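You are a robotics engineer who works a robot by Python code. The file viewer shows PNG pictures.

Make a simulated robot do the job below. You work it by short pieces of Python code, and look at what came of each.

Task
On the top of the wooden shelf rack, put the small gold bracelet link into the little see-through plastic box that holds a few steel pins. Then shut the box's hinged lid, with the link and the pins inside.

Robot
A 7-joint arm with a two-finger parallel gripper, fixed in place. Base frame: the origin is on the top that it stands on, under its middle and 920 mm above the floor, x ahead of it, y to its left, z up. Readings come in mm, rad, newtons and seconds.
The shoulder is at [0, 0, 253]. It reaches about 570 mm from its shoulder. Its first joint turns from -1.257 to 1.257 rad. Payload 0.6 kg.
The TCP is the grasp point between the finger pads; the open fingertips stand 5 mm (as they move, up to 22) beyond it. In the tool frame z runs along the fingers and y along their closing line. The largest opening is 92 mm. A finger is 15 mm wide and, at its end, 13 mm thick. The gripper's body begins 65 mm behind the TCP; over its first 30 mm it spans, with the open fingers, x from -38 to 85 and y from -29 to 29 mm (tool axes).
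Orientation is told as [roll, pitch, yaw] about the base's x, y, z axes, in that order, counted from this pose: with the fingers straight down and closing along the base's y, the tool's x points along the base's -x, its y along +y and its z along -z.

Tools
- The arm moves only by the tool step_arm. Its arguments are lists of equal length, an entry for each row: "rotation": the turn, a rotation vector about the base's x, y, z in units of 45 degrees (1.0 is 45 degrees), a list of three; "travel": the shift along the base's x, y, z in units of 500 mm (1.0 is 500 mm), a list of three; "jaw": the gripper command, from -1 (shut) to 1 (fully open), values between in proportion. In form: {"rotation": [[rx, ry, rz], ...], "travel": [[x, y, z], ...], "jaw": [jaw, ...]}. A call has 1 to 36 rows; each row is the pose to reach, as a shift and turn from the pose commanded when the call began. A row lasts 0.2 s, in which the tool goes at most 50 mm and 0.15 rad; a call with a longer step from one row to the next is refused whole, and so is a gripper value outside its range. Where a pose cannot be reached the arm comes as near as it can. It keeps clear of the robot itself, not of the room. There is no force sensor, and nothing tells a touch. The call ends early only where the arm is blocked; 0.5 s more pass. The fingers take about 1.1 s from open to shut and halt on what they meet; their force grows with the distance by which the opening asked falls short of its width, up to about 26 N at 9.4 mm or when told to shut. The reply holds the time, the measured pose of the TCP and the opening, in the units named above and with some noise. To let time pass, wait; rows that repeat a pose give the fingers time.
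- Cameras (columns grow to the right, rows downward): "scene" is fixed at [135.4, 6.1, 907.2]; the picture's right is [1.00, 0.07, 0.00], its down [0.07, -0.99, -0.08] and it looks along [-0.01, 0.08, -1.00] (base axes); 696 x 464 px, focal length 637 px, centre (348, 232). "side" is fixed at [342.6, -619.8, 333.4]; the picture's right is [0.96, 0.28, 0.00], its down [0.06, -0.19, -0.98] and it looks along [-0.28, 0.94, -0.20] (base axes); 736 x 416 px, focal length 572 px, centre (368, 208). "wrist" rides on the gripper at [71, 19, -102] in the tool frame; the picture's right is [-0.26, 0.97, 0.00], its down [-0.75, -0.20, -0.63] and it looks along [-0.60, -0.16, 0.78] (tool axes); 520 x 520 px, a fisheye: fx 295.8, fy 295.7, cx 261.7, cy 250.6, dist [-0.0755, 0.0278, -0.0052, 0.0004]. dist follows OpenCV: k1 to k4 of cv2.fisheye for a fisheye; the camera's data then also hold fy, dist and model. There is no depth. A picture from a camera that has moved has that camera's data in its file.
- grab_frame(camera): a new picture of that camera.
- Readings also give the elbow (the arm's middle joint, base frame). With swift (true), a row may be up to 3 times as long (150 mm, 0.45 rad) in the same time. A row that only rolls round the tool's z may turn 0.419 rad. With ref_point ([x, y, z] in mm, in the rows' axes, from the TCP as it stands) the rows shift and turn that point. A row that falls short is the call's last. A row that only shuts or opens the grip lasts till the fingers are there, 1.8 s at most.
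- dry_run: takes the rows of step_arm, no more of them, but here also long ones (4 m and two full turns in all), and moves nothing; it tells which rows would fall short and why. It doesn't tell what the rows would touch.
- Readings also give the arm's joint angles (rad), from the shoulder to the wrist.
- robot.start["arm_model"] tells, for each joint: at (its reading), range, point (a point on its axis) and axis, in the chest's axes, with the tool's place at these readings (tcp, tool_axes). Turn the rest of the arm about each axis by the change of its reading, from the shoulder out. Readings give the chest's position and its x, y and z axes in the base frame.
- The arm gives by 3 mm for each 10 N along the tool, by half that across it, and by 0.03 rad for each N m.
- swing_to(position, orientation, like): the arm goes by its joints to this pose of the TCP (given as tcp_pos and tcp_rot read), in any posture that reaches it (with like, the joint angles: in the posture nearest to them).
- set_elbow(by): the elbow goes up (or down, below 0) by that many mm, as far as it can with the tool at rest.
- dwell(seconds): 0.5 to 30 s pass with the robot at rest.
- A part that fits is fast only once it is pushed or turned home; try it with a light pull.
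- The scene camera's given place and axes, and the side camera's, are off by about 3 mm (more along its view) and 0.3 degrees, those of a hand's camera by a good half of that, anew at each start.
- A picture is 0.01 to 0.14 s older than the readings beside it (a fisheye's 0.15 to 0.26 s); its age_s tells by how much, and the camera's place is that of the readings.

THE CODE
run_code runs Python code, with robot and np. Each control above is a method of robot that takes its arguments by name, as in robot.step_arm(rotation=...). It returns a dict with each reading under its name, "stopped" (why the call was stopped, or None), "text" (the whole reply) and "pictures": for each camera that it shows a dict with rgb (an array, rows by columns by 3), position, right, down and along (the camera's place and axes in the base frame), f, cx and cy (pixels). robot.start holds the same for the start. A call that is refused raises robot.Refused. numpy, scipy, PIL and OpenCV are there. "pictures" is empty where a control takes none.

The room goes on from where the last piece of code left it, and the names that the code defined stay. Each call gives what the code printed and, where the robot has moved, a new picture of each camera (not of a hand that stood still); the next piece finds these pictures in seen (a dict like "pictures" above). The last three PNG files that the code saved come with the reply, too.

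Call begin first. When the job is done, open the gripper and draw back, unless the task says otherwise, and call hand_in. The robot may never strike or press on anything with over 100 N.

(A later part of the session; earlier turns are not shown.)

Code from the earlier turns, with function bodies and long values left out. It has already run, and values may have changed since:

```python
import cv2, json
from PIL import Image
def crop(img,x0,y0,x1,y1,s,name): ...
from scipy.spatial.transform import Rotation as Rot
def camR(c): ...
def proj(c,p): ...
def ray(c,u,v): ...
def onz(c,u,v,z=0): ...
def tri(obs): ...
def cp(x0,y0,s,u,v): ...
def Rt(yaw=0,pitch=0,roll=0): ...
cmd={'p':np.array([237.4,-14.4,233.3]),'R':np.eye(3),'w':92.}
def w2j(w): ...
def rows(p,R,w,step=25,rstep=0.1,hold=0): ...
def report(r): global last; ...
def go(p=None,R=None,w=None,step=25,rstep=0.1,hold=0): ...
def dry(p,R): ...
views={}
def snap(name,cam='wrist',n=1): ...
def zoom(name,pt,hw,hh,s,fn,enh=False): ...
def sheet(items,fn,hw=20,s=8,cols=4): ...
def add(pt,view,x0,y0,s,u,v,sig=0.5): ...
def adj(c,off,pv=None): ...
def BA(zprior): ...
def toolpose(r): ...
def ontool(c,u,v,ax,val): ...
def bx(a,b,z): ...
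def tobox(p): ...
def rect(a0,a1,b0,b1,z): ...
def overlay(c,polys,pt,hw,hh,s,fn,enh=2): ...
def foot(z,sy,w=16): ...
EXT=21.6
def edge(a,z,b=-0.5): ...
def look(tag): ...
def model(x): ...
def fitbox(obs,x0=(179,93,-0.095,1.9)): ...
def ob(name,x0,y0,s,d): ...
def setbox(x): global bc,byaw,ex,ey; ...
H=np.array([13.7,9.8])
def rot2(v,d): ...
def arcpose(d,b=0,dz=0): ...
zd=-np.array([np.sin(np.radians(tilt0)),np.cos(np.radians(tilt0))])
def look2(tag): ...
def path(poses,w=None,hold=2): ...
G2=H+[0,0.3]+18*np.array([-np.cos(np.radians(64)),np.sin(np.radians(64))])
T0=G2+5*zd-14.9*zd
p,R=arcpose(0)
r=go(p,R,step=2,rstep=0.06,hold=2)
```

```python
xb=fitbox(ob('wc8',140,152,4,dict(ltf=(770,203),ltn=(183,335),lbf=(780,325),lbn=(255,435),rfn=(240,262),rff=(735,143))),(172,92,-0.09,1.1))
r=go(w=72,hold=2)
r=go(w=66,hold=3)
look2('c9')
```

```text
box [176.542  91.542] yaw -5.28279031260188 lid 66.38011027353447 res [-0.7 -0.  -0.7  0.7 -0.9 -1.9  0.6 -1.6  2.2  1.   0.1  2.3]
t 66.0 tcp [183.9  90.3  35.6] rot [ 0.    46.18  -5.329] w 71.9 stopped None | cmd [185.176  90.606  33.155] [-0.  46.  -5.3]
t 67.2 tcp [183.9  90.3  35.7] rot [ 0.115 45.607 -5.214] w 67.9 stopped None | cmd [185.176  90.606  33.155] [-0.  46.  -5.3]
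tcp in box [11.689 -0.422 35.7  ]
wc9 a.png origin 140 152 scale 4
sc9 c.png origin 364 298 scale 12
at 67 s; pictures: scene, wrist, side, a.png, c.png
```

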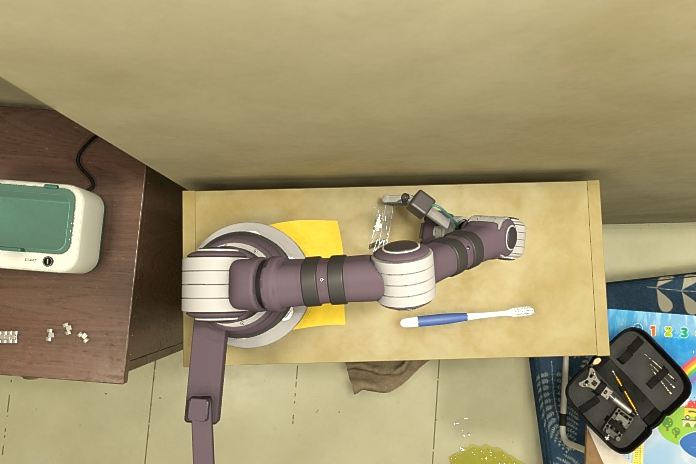

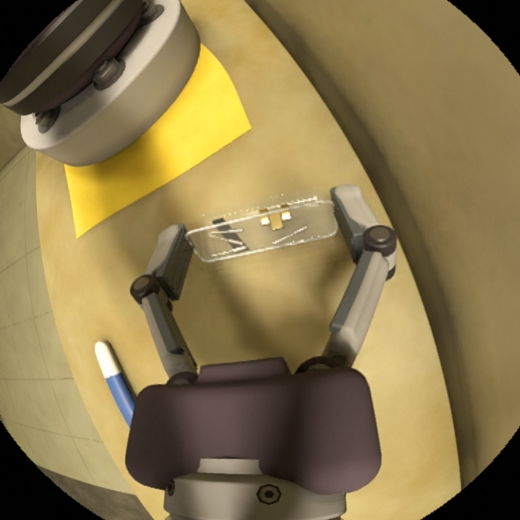

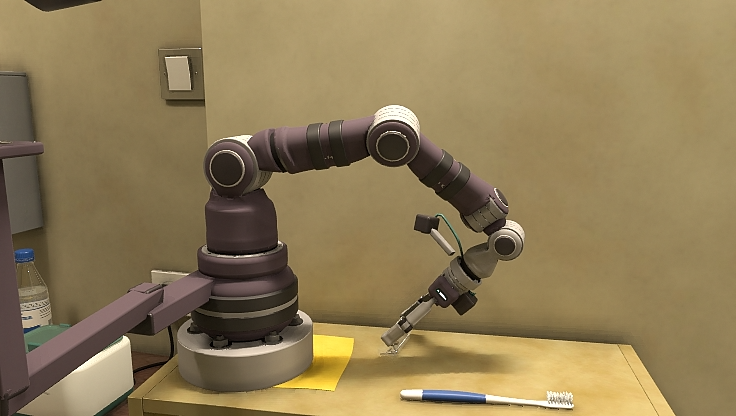

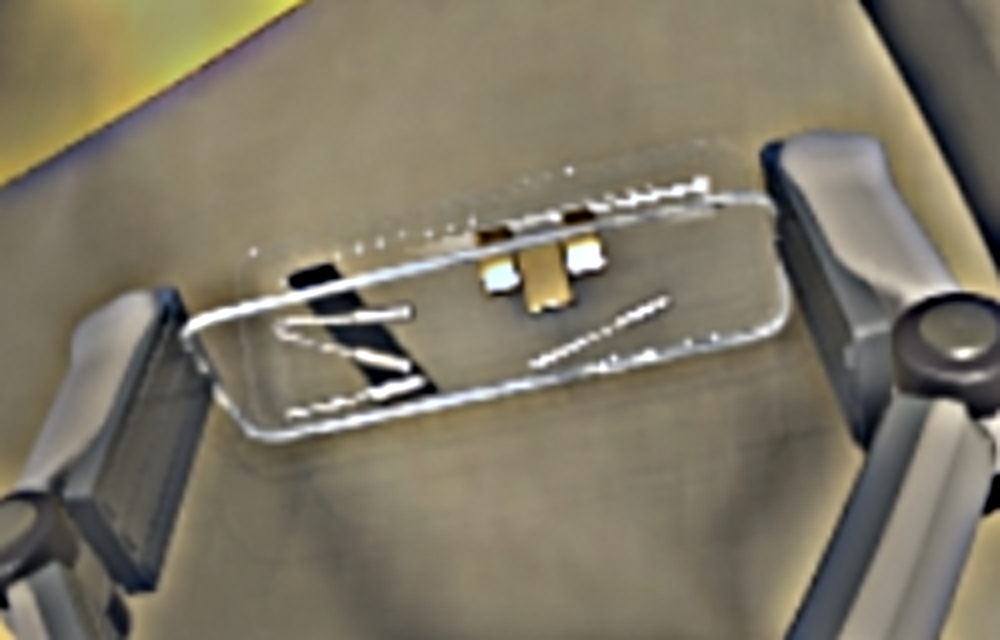

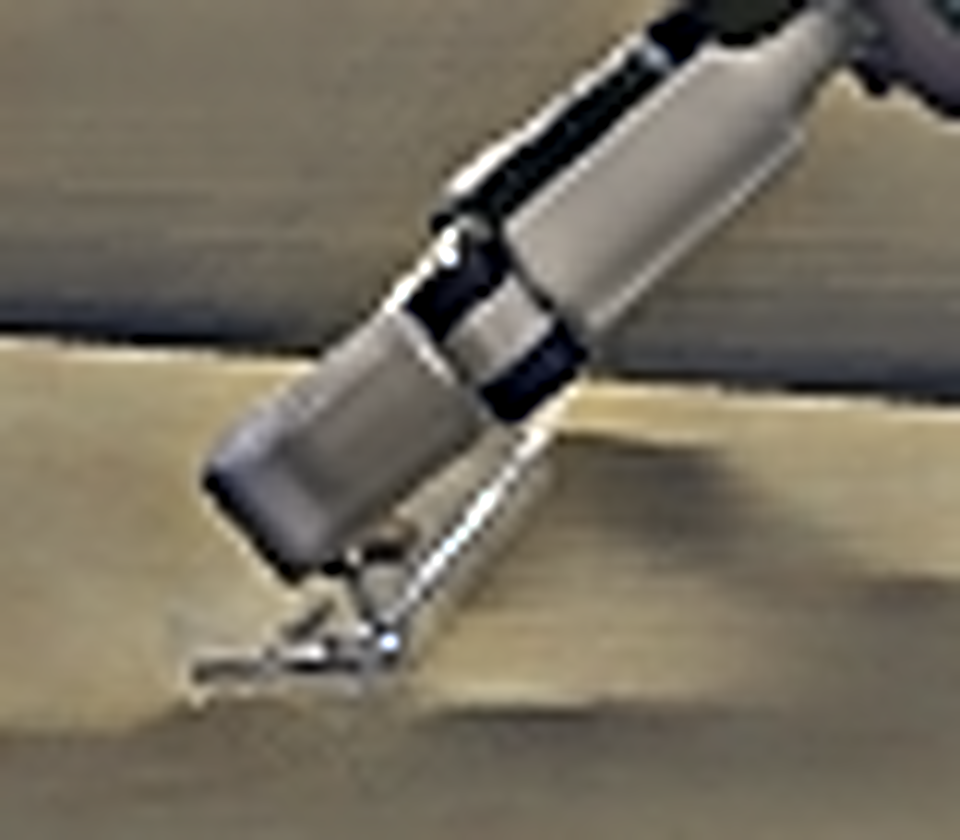

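```python
H=np.array([14.8,9.8])
r=path([arcpose(d,dz=0.5*min(1,d/6)) for d in np.arange(2,40.1,2)])
print(r['joint angles'])
look2('c10')
```

```text
t 71.7 tcp [171.1  92.1  27. ] rot [ 0.172  5.959 -5.214] w 67.9 stopped None | cmd [170.663  91.952  26.99 ] [-0.   6.  -5.3]
[0.03, 0.78, 0.627, 2.183, 0.394, 0.351, 0.433]
tcp in box [-1.223  0.188 27.   ]
wc10 a.png origin 140 162 scale 4
sc10 c.png origin 364 298 scale 12
at 72 s; pictures: scene, wrist, side, a.png, c.png
```

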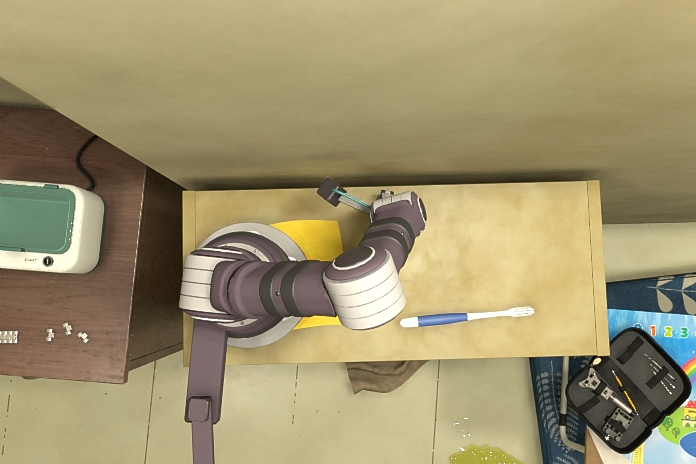

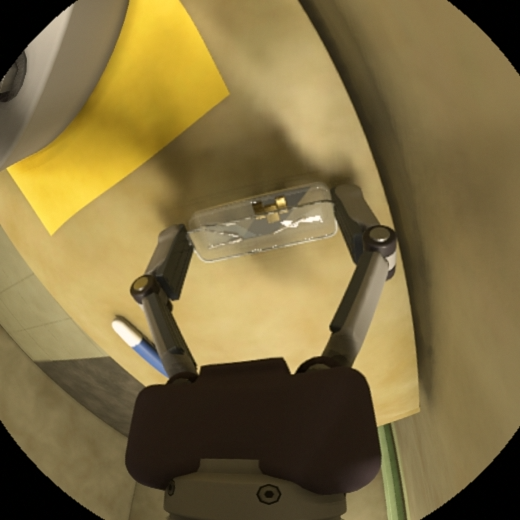

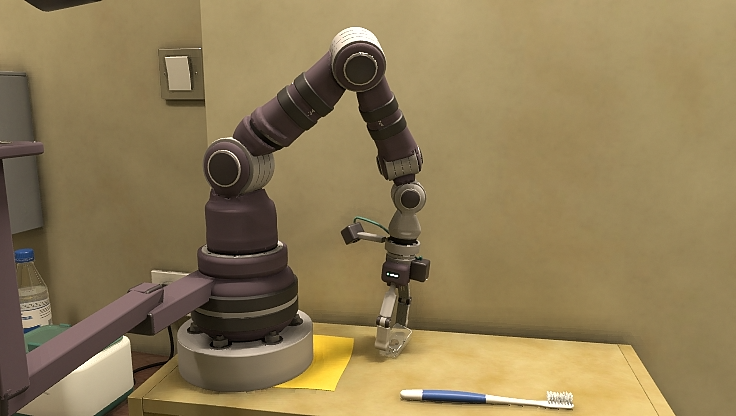

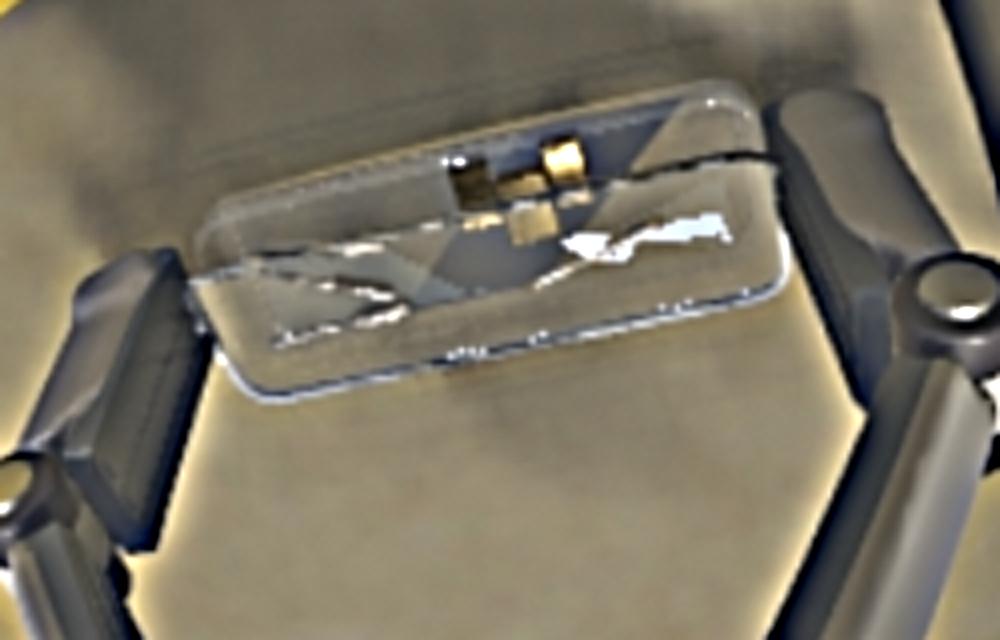

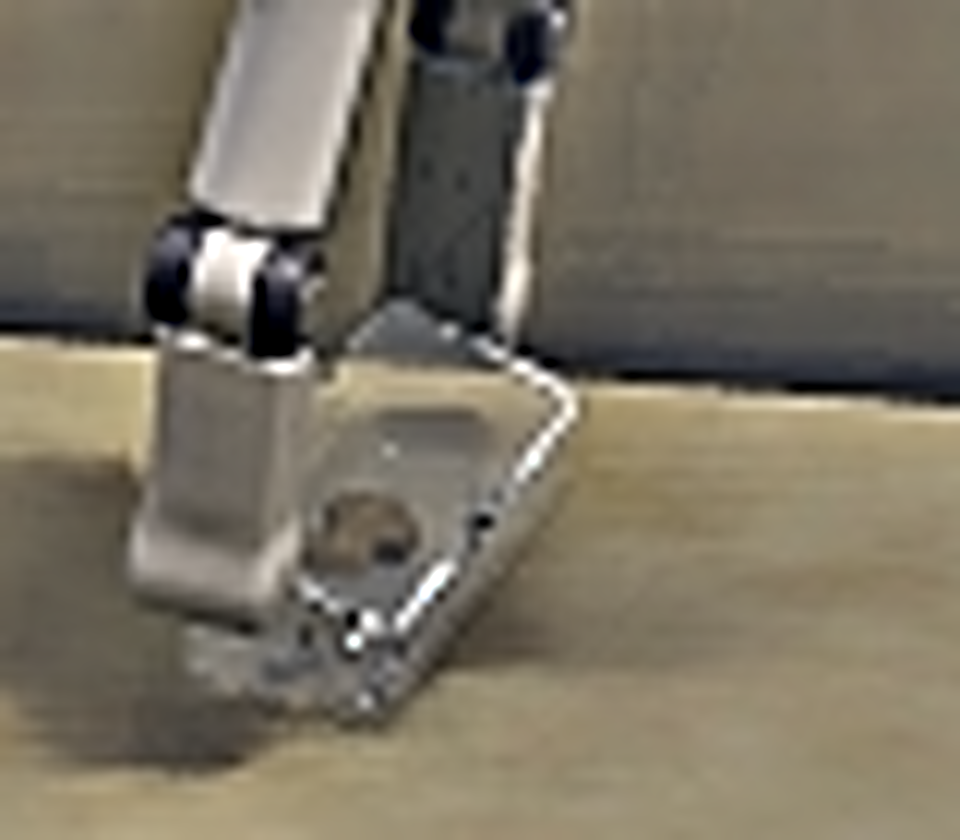

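```python
r=go(w=80,hold=3)
r=go(cmd['p']+[0,0,32],step=8)
r=go(bx(-1,0,58),Rt(-5.3,0),w=0,step=5,rstep=0.04,hold=6)
look('c11')
```

```text
t 73.1 tcp [171.2  92.1  27. ] rot [ 0.057  5.959 -5.214] w 79.5 stopped None | cmd [170.663  91.952  26.99 ] [-0.   6.  -5.3]
t 74.4 tcp [169.2  92.   60.1] rot [ 0.057  5.959 -5.214] w 79.5 stopped None | cmd [170.663  91.952  58.99 ] [-0.   6.  -5.3]
t 76.2 tcp [170.7  92.5  57.7] rot [ 0.057 -0.115 -5.386] w 0.1 stopped None | cmd [171.304  91.892  58.   ] [ 0.   0.  -5.3]
tcp in box [-1.658  0.549 57.7  ]
wc11 a.png origin 168 131 scale 5
sc11 c.png origin 364 298 scale 12
at 76 s; pictures: scene, wrist, side, a.png, c.png
```

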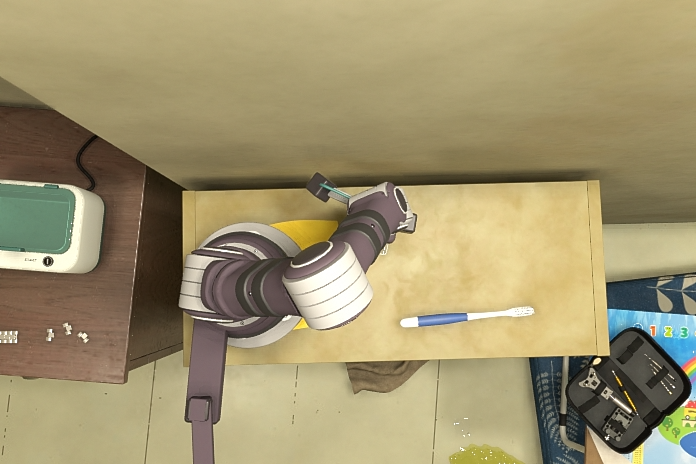

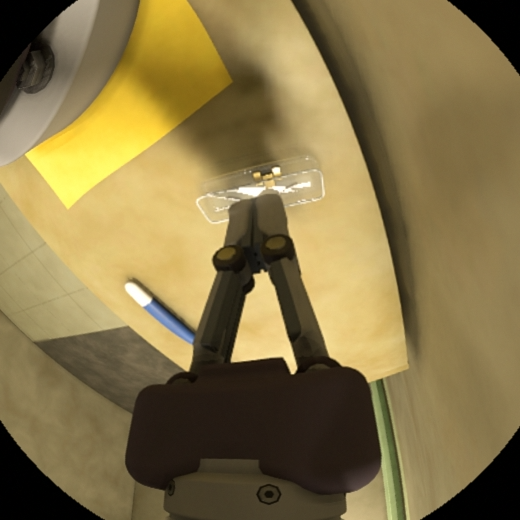

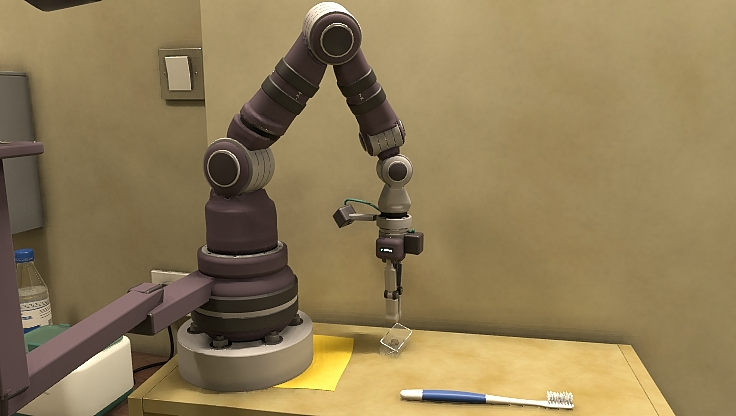

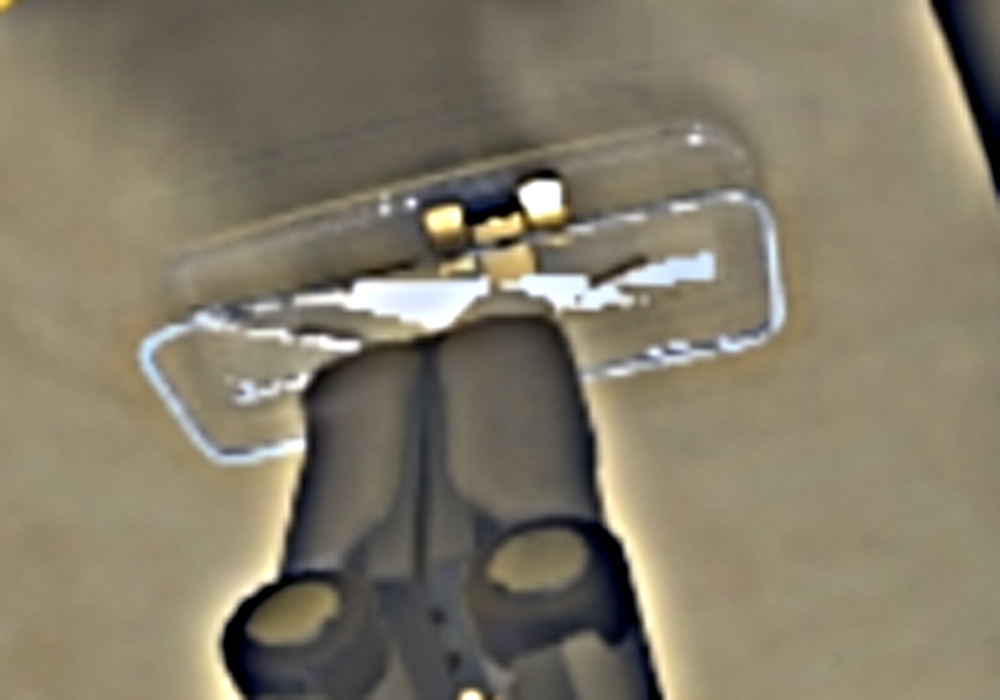

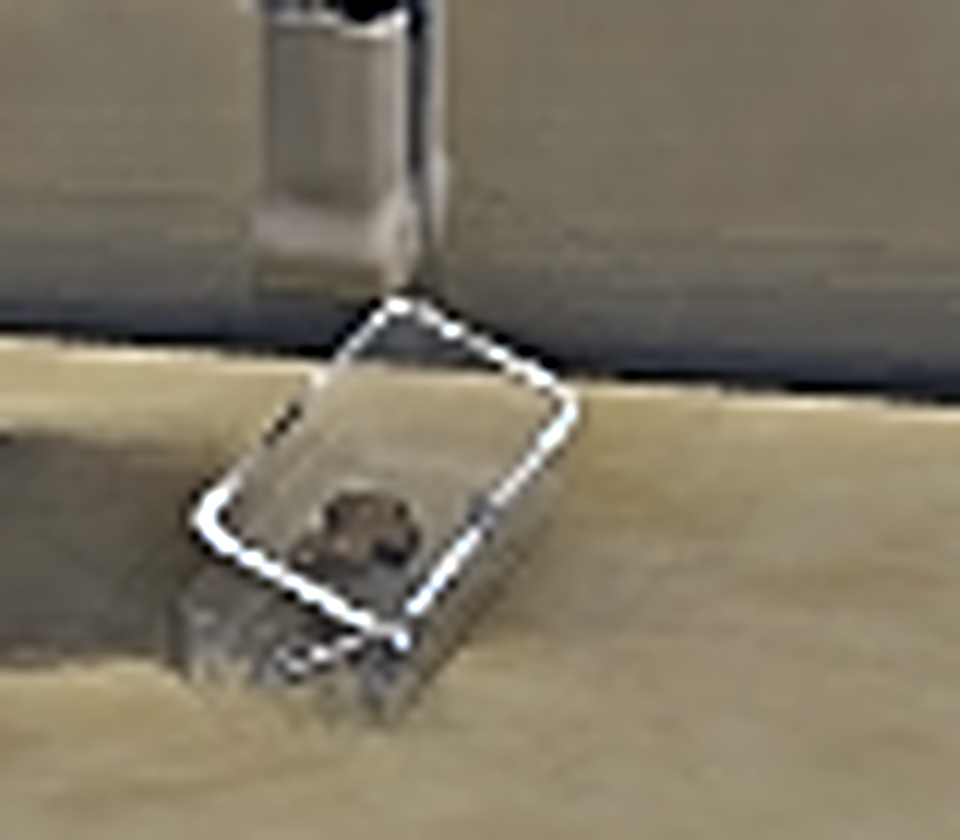

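```python
xb=fitbox(ob('wc11',168,131,5,dict(ltf=(755,197),ltn=(145,348),lbf=(775,328),lbn=(218,458),rfn=(172,272),rff=(730,128))),(172,92,-0.09,.5))
setbox([174.8,92.0,np.radians(-5.3)])
Rv=Rt(-5.3)
r=go(bx(-2.5,0,24+EXT),Rv,step=4)
ths=np.linspace(30,4,10)
r=path([(bx(-5+26*(1-np.cos(np.radians(t))),0,10.6+26*np.sin(np.radians(t))+EXT),Rv) for t in ths])
look('c12')
```

```text
box [178.858  91.827] yaw -4.995358292479086 lid 26.594514111473742 res [-0.5  0.6  1.1  0.1 -1.5 -2.   1.4 -2.6 -0.8  1.2  0.3  1.7]
t 77.5 tcp [171.5  91.2  46.2] rot [ 0.057 -0.115 -5.386] w 0.1 stopped None | cmd [172.311  92.231  45.6  ] [ 0.   0.  -5.3]
t 79.9 tcp [170.2  92.8  34.3] rot [ 0.057 -0.115 -5.386] w 0.1 stopped None | cmd [169.884  92.456  34.014] [ 0.   0.  -5.3]
tcp in box [-4.654  0.372 34.3  ]
wc12 a.png origin 170 158 scale 5
sc12 c.png origin 364 298 scale 12
at 80 s; pictures: scene, wrist, side, a.png, c.png
```

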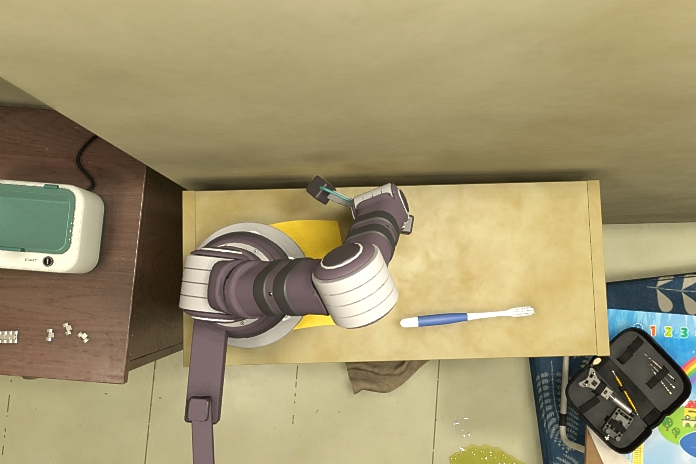

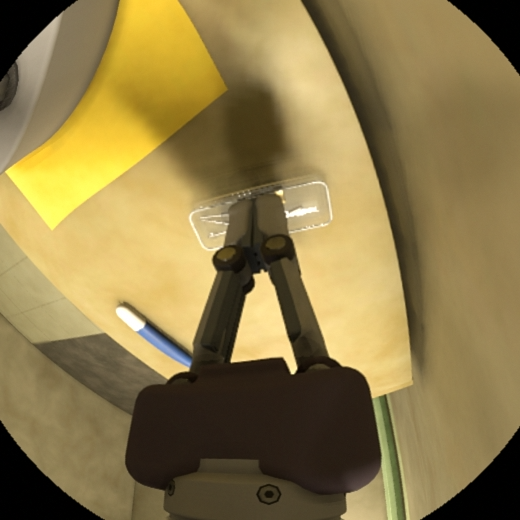

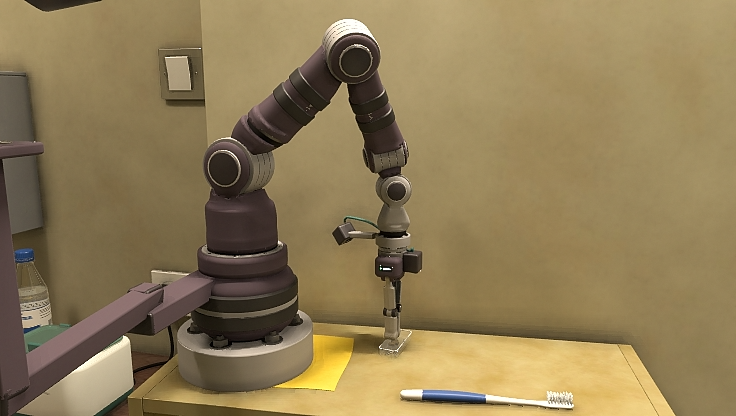

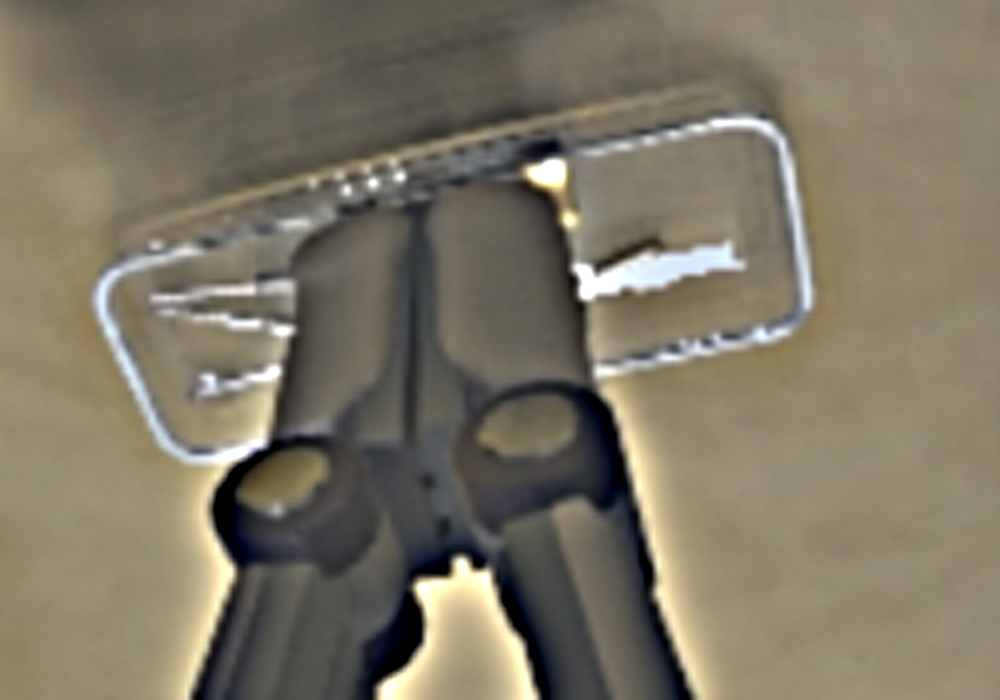

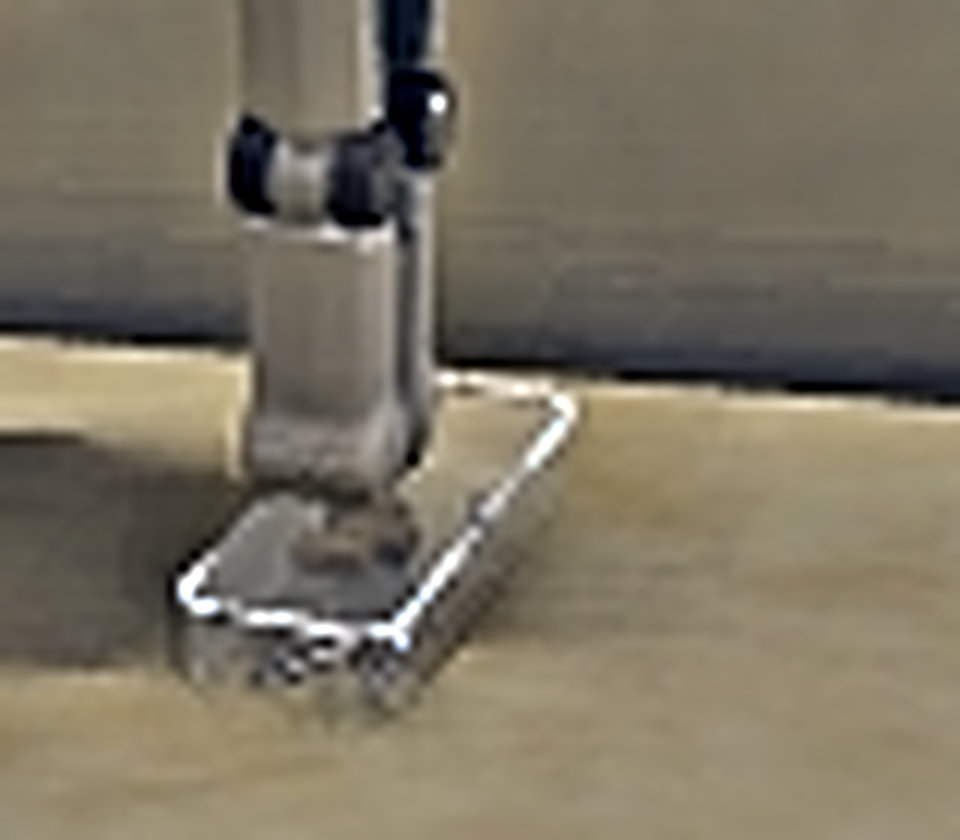

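```python
def shift(a,b,box_):
    x0,y0,x1,y1=box_
    A=cv2.cvtColor(a,cv2.COLOR_RGB2GRAY); B=cv2.cvtColor(b,cv2.COLOR_RGB2GRAY)
    A=cv2.GaussianBlur(A,(0,0),.8);B=cv2.GaussianBlur(B,(0,0),.8)
    T=A[y0:y1,x0:x1]; M=np.array([[1,0,x0],[0,1,y0]],np.float32)
    cc,M=cv2.findTransformECC(T,B,M,cv2.MOTION_TRANSLATION,(3,100,1e-6),None,1)
    return (M[:,2]-[x0,y0]).round(2)
ref=views['sc12']['f32']; refw=views['wc12']['f32']
for i,z in enumerate([11.4,10.4,9.4,8.4]):
    r=go(bx(-5,0,z+EXT),Rv,hold=2)
    s=snap(f'sp{i}','side',n=4); w=snap(f'wp{i}',n=4)
    print(z,'body',shift(ref,s['f32'],(378,256,418,276)),'knuckle',shift(ref,s['f32'],(381,304,403,320)),'wrist cloth',shift(refw,w['f32'],(210,75,240,105)),'lid front far',shift(refw,w['f32'],(305,176,334,192)),'lid back far',shift(refw,w['f32'],(305,216,336,234)))
look('c13')
```

```text
t 80.6 tcp [169.1  91.9  32.9] rot [ 0.057 -0.115 -5.386] w 0.1 stopped None | cmd [169.821  92.462  33.   ] [ 0.   0.  -5.3]
11.4 body [0.17 0.81] knuckle [0.09 0.55] wrist cloth [-0.43  0.2 ] lid front far [0.2  0.74] lid back far [0.15 0.91]
t 81.3 tcp [168.9  91.9  31.8] rot [ 0.057 -0.115 -5.386] w 0.1 stopped None | cmd [169.821  92.462  32.   ] [ 0.   0.  -5.3]
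10.4 body [-0.59  1.27] knuckle [-0.55  1.19] wrist cloth [-0.48  0.37] lid front far [0.38 1.33] lid back far [0.61 1.11]
t 82.0 tcp [168.8  91.9  31.7] rot [ 0.057 -0.115 -5.386] w 0.1 stopped None | cmd [169.821  92.462  31.   ] [ 0.   0.  -5.3]
Traceback (most recent call last):
  File "code37", line 13, in <module>
    print(z,'body',shift(ref,s['f32'],(378,256,418,276)),'knuckle',shift(ref,s['f32'],(381,304,403,320)),'wrist cloth',shift(refw,w['f32'],(210,75,240,105)),'lid front far',shift(refw,w['f32'],(305,176,334,192)),'lid back far',shift(refw,w['f32'],(305,216,336,234)))
                                                                                                                                                                                                                                   ~~~~~^^^^^^^^^^^^^^^^^^^^^^^^^^^^^^^^^
  File "code37", line 7, in shift
    cc,M=cv2.findTransformECC(T,B,M,cv2.MOTION_TRANSLATION,(3,100,1e-6),None,1)
         ~~~~~~~~~~~~~~~~~~~~^^^^^^^^^^^^^^^^^^^^^^^^^^^^^^^^^^^^^^^^^^^^^^^^^^
cv2.error: OpenCV(4.12.0) /io/opencv/modules/video/src/ecc.cpp:589: error: (-7:Iterations do not converge) The algorithm stopped before its convergence. The correlation is going to be minimized. Images may be uncorrelated or non-overlapped in function 'findTransformECC'
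at 82 s; pictures: scene, wrist, side
```

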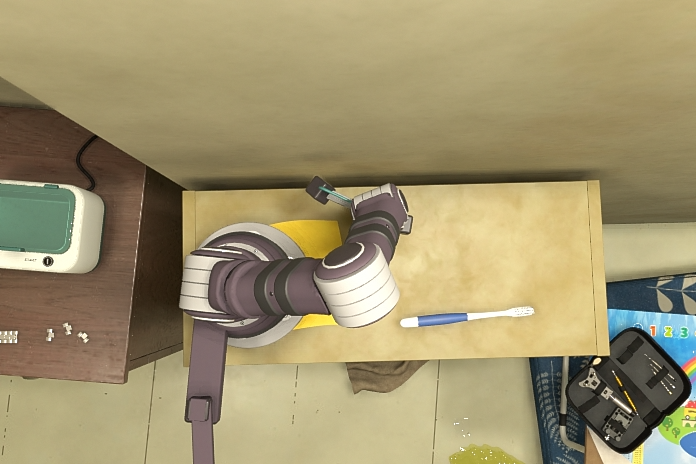

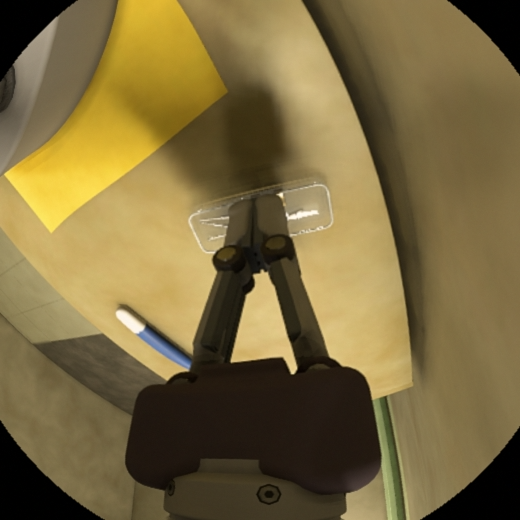

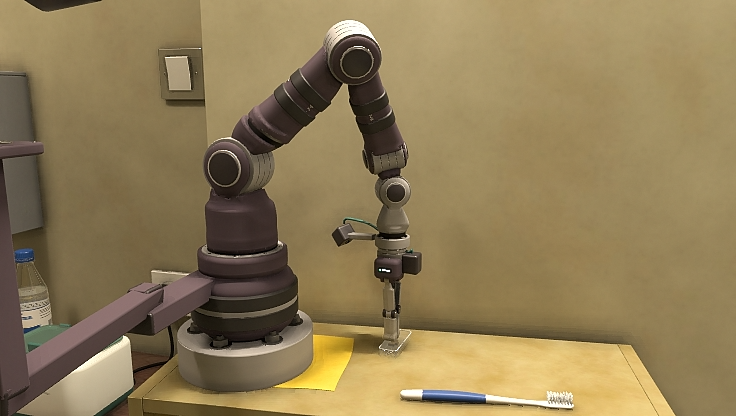

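```python
def tsh(*a):
    try: return shift(*a)
    except cv2.error: return None
print('knuckle',tsh(ref,views['sp2']['f32'],(381,304,403,320)))
for i,z in enumerate([8.4,7.4]):
    r=go(bx(-5,0,z+EXT),Rv,hold=2)
    s=snap(f'sq{i}','side',n=4); w=snap(f'wq{i}',n=4)
    print(z,'body',tsh(ref,s['f32'],(378,256,418,276)),'knuckle',tsh(ref,s['f32'],(381,304,403,320)),'wrist cloth',tsh(refw,w['f32'],(210,75,240,105)))
look('c13')
```

```text
knuckle [-0.63  1.26]
t 82.7 tcp [168.8  92.   31.5] rot [ 0.057 -0.115 -5.386] w 0.1 stopped None | cmd [169.821  92.462  30.   ] [ 0.   0.  -5.3]
8.4 body [-0.63  1.52] knuckle [-0.64  1.42] wrist cloth [0.08 2.18]
t 83.4 tcp [168.9  92.   31.4] rot [ 0.057 -0.115 -5.386] w 0.1 stopped None | cmd [169.821  92.462  29.   ] [ 0.   0.  -5.3]
7.4 body [-0.6   1.55] knuckle [-0.58  1.43] wrist cloth [-0.25  2.1 ]
tcp in box [-5.875 -0.545 31.4  ]
wc13 a.png origin 172 162 scale 5
sc13 c.png origin 364 298 scale 12
at 83 s; pictures: scene, wrist, side, a.png, c.png
```

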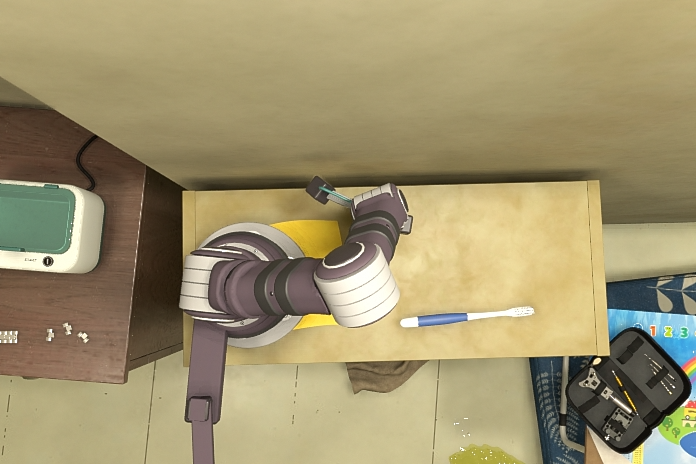

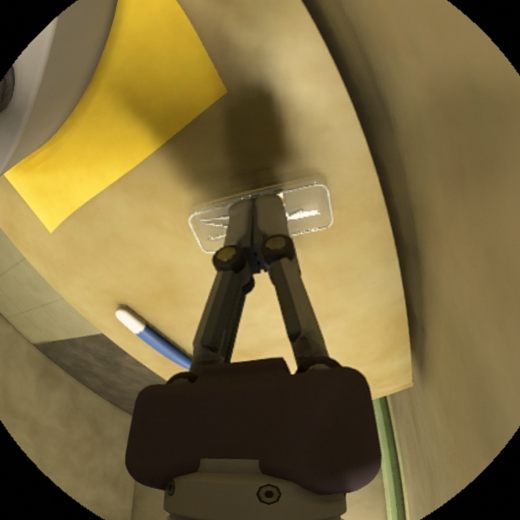

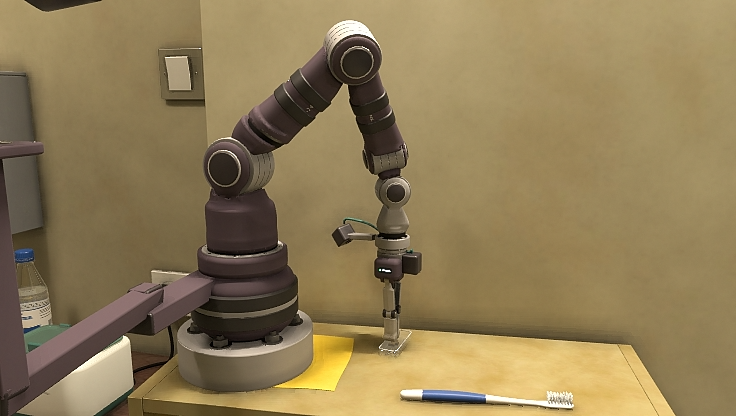

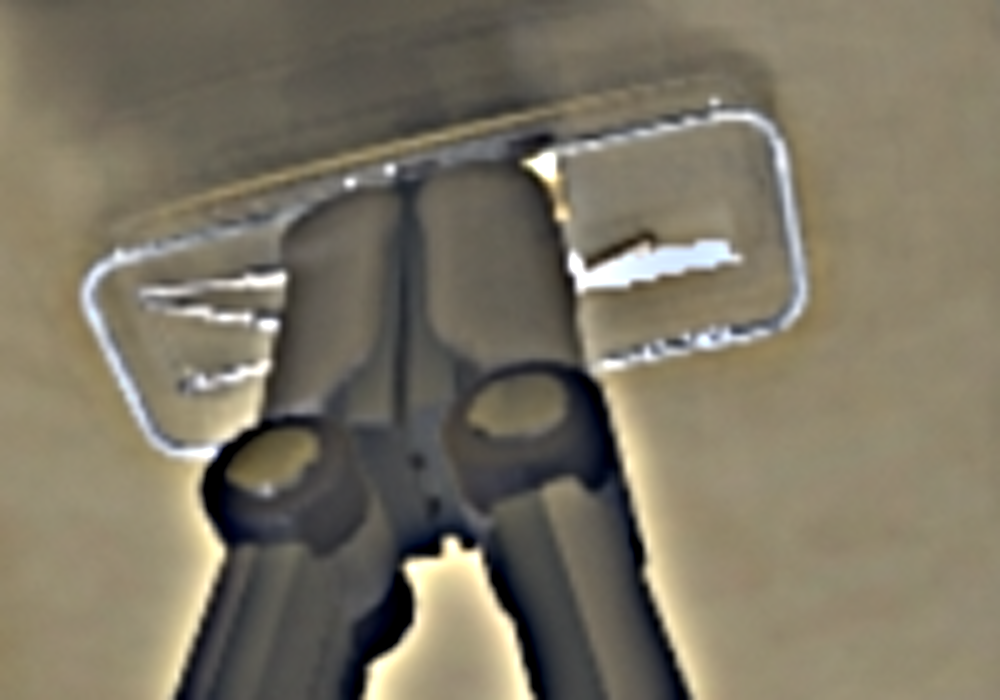

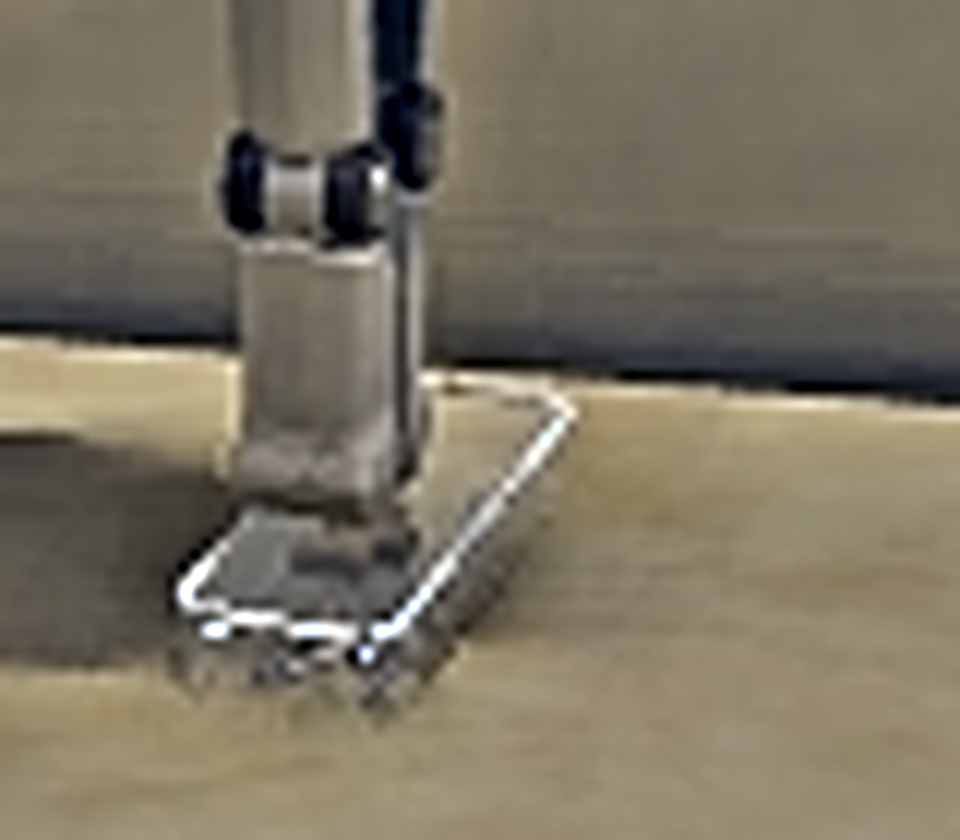

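```python
r=go(bx(-5,0,14+EXT),Rv,step=1.5)
r=go(bx(-5,0,60),Rv,step=8)
r=go([225,85,60],Rv,step=15)
r=go([225,85,36],Rv,step=10,hold=2)
r=robot.dwell(seconds=3); report(r)
snap('f1',n=8); zoom('f1',bx(0,0,6),100,60,5,'a.png')
snap('sf1','side',n=8); zoom('sf1',[185,90,15],40,35,12,'c.png',1.5)
a=views['sc13']['f32']; b=views['sf1']['f32']
print('front near corner shift',tsh(a,b,(376,344,386,352)),'back near',tsh(a,b,(392,346,402,354)))
```

```text
t 84.8 tcp [169.9  93.4  35.7] rot [ 0.057 -0.115 -5.386] w 0.1 stopped None | cmd [169.821  92.462  35.6  ] [ 0.   0.  -5.3]
t 86.0 tcp [168.7  92.9  60.5] rot [ 0.057 -0.115 -5.386] w 0.1 stopped None | cmd [169.821  92.462  60.   ] [ 0.   0.  -5.3]
t 87.4 tcp [223.5  85.4  61. ] rot [ 0.057  0.    -5.386] w 0.1 stopped None | cmd [225.  85.  60.] [ 0.   0.  -5.3]
t 88.4 tcp [225.1  85.7  36.3] rot [ 0.057 -0.115 -5.386] w 0.1 stopped None | cmd [225.  85.  36.] [ 0.   0.  -5.3]
t 91.4 tcp [225.1  85.6  36.3] rot [ 0.057 -0.115 -5.386] w 0.1 stopped None | cmd [225.  85.  36.] [ 0.   0.  -5.3]
f1 a.png origin 137 48 scale 5
sf1 c.png origin 364 298 scale 12
front near corner shift [ 0.07 -2.12] back near [ 0.   -0.74]
at 91 s; pictures: scene, wrist, side, a.png, c.png
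```

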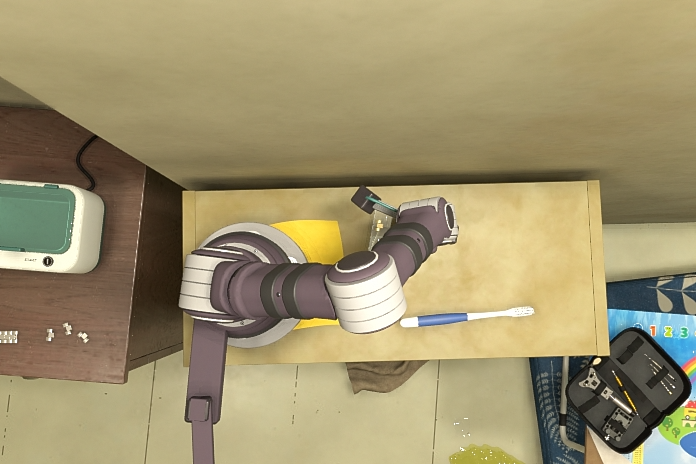

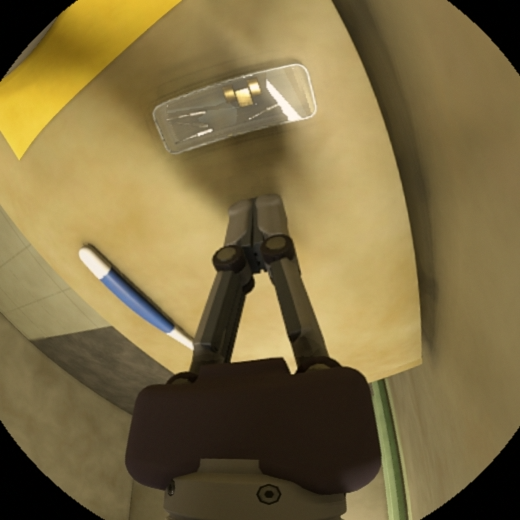

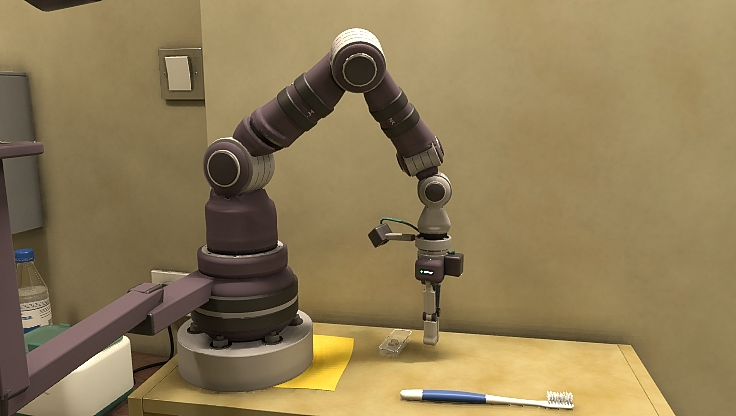

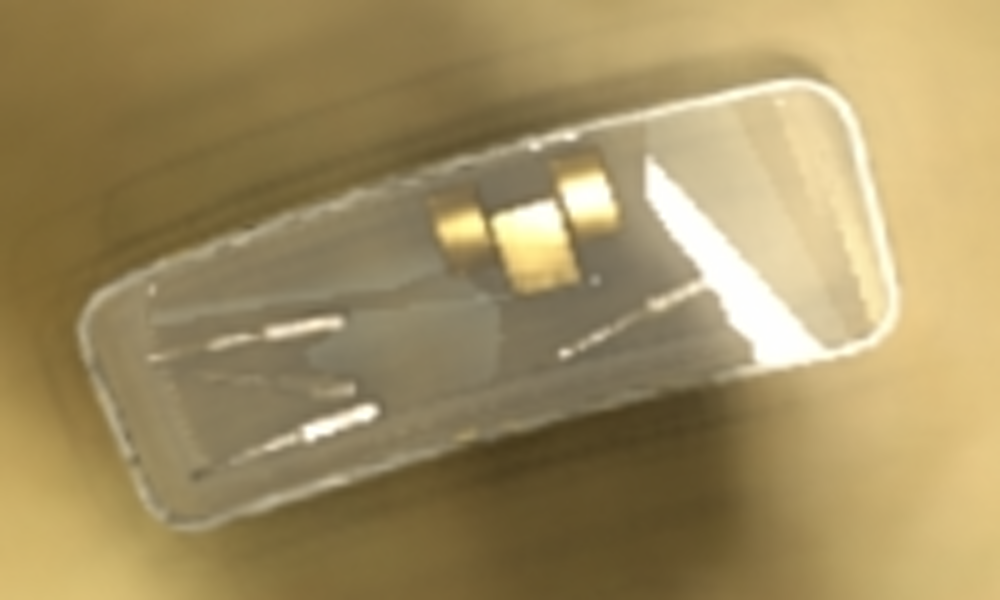

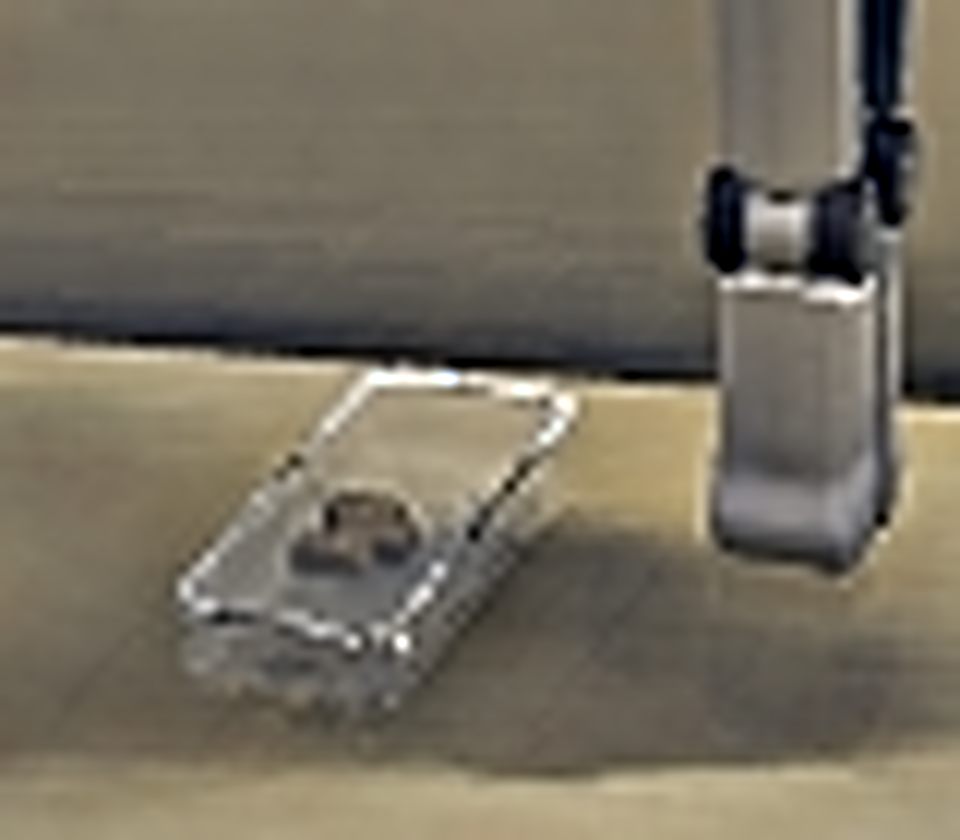

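```python
tiles=[]
for n in ['sc12','sc13','sf1']:
    im=cv2.resize(views[n]['f32'][324:362,374:416],None,fx=12,fy=12,interpolation=cv2.INTER_CUBIC); im=np.clip(im,0,255).astype(np.uint8).copy()
    for y in range(0,456,48): cv2.line(im,(0,y),(20,y),(0,0,255),1)
    cv2.line(im,(30,285),(55,285),(255,0,0),1)
    tiles.append(im)
Image.fromarray(np.hstack(tiles)).save('b.png')
r=go([215,70,90],Rv,step=15)
print(dry([195,70,90],Rt(85)))
r=go([195,70,90],Rt(85),w=45,step=15)
t=dry([193,80,62],Rt(85,-48)); print(t)
if 'every row' in t:
    r=go([193,80,62],Rt(85,-48),step=10,rstep=0.08,hold=2)
    snap('f2',n=8); zoom('f2',bx(0,-15,6),60,55,8,'a.png',2); zoom('f2',bx(0,-15,6),60,55,8,'c.png')
```

```text
t 92.8 tcp [214.2  69.7  89.2] rot [ 0.057 -0.115 -5.386] w 0.1 stopped None | cmd [215.  70.  90.] [ 0.   0.  -5.3]
every row is in reach
t 96.6 tcp [195.2  69.4  92. ] rot [-0.057 -0.057 85.142] w 44.7 stopped None | cmd [195.  70.  90.] [ 0.  0. 85.]
every row is in reach
t 99.2 tcp [191.9  79.1  60.8] rot [ -0.344 -48.014  85.6  ] w 44.7 stopped None | cmd [193.  80.  62.] [ -0. -48.  85.]
f2 a.png origin 219 50 scale 8
f2 c.png origin 219 50 scale 8
at 99 s; pictures: scene, wrist, side, b.png, a.png, c.png
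```

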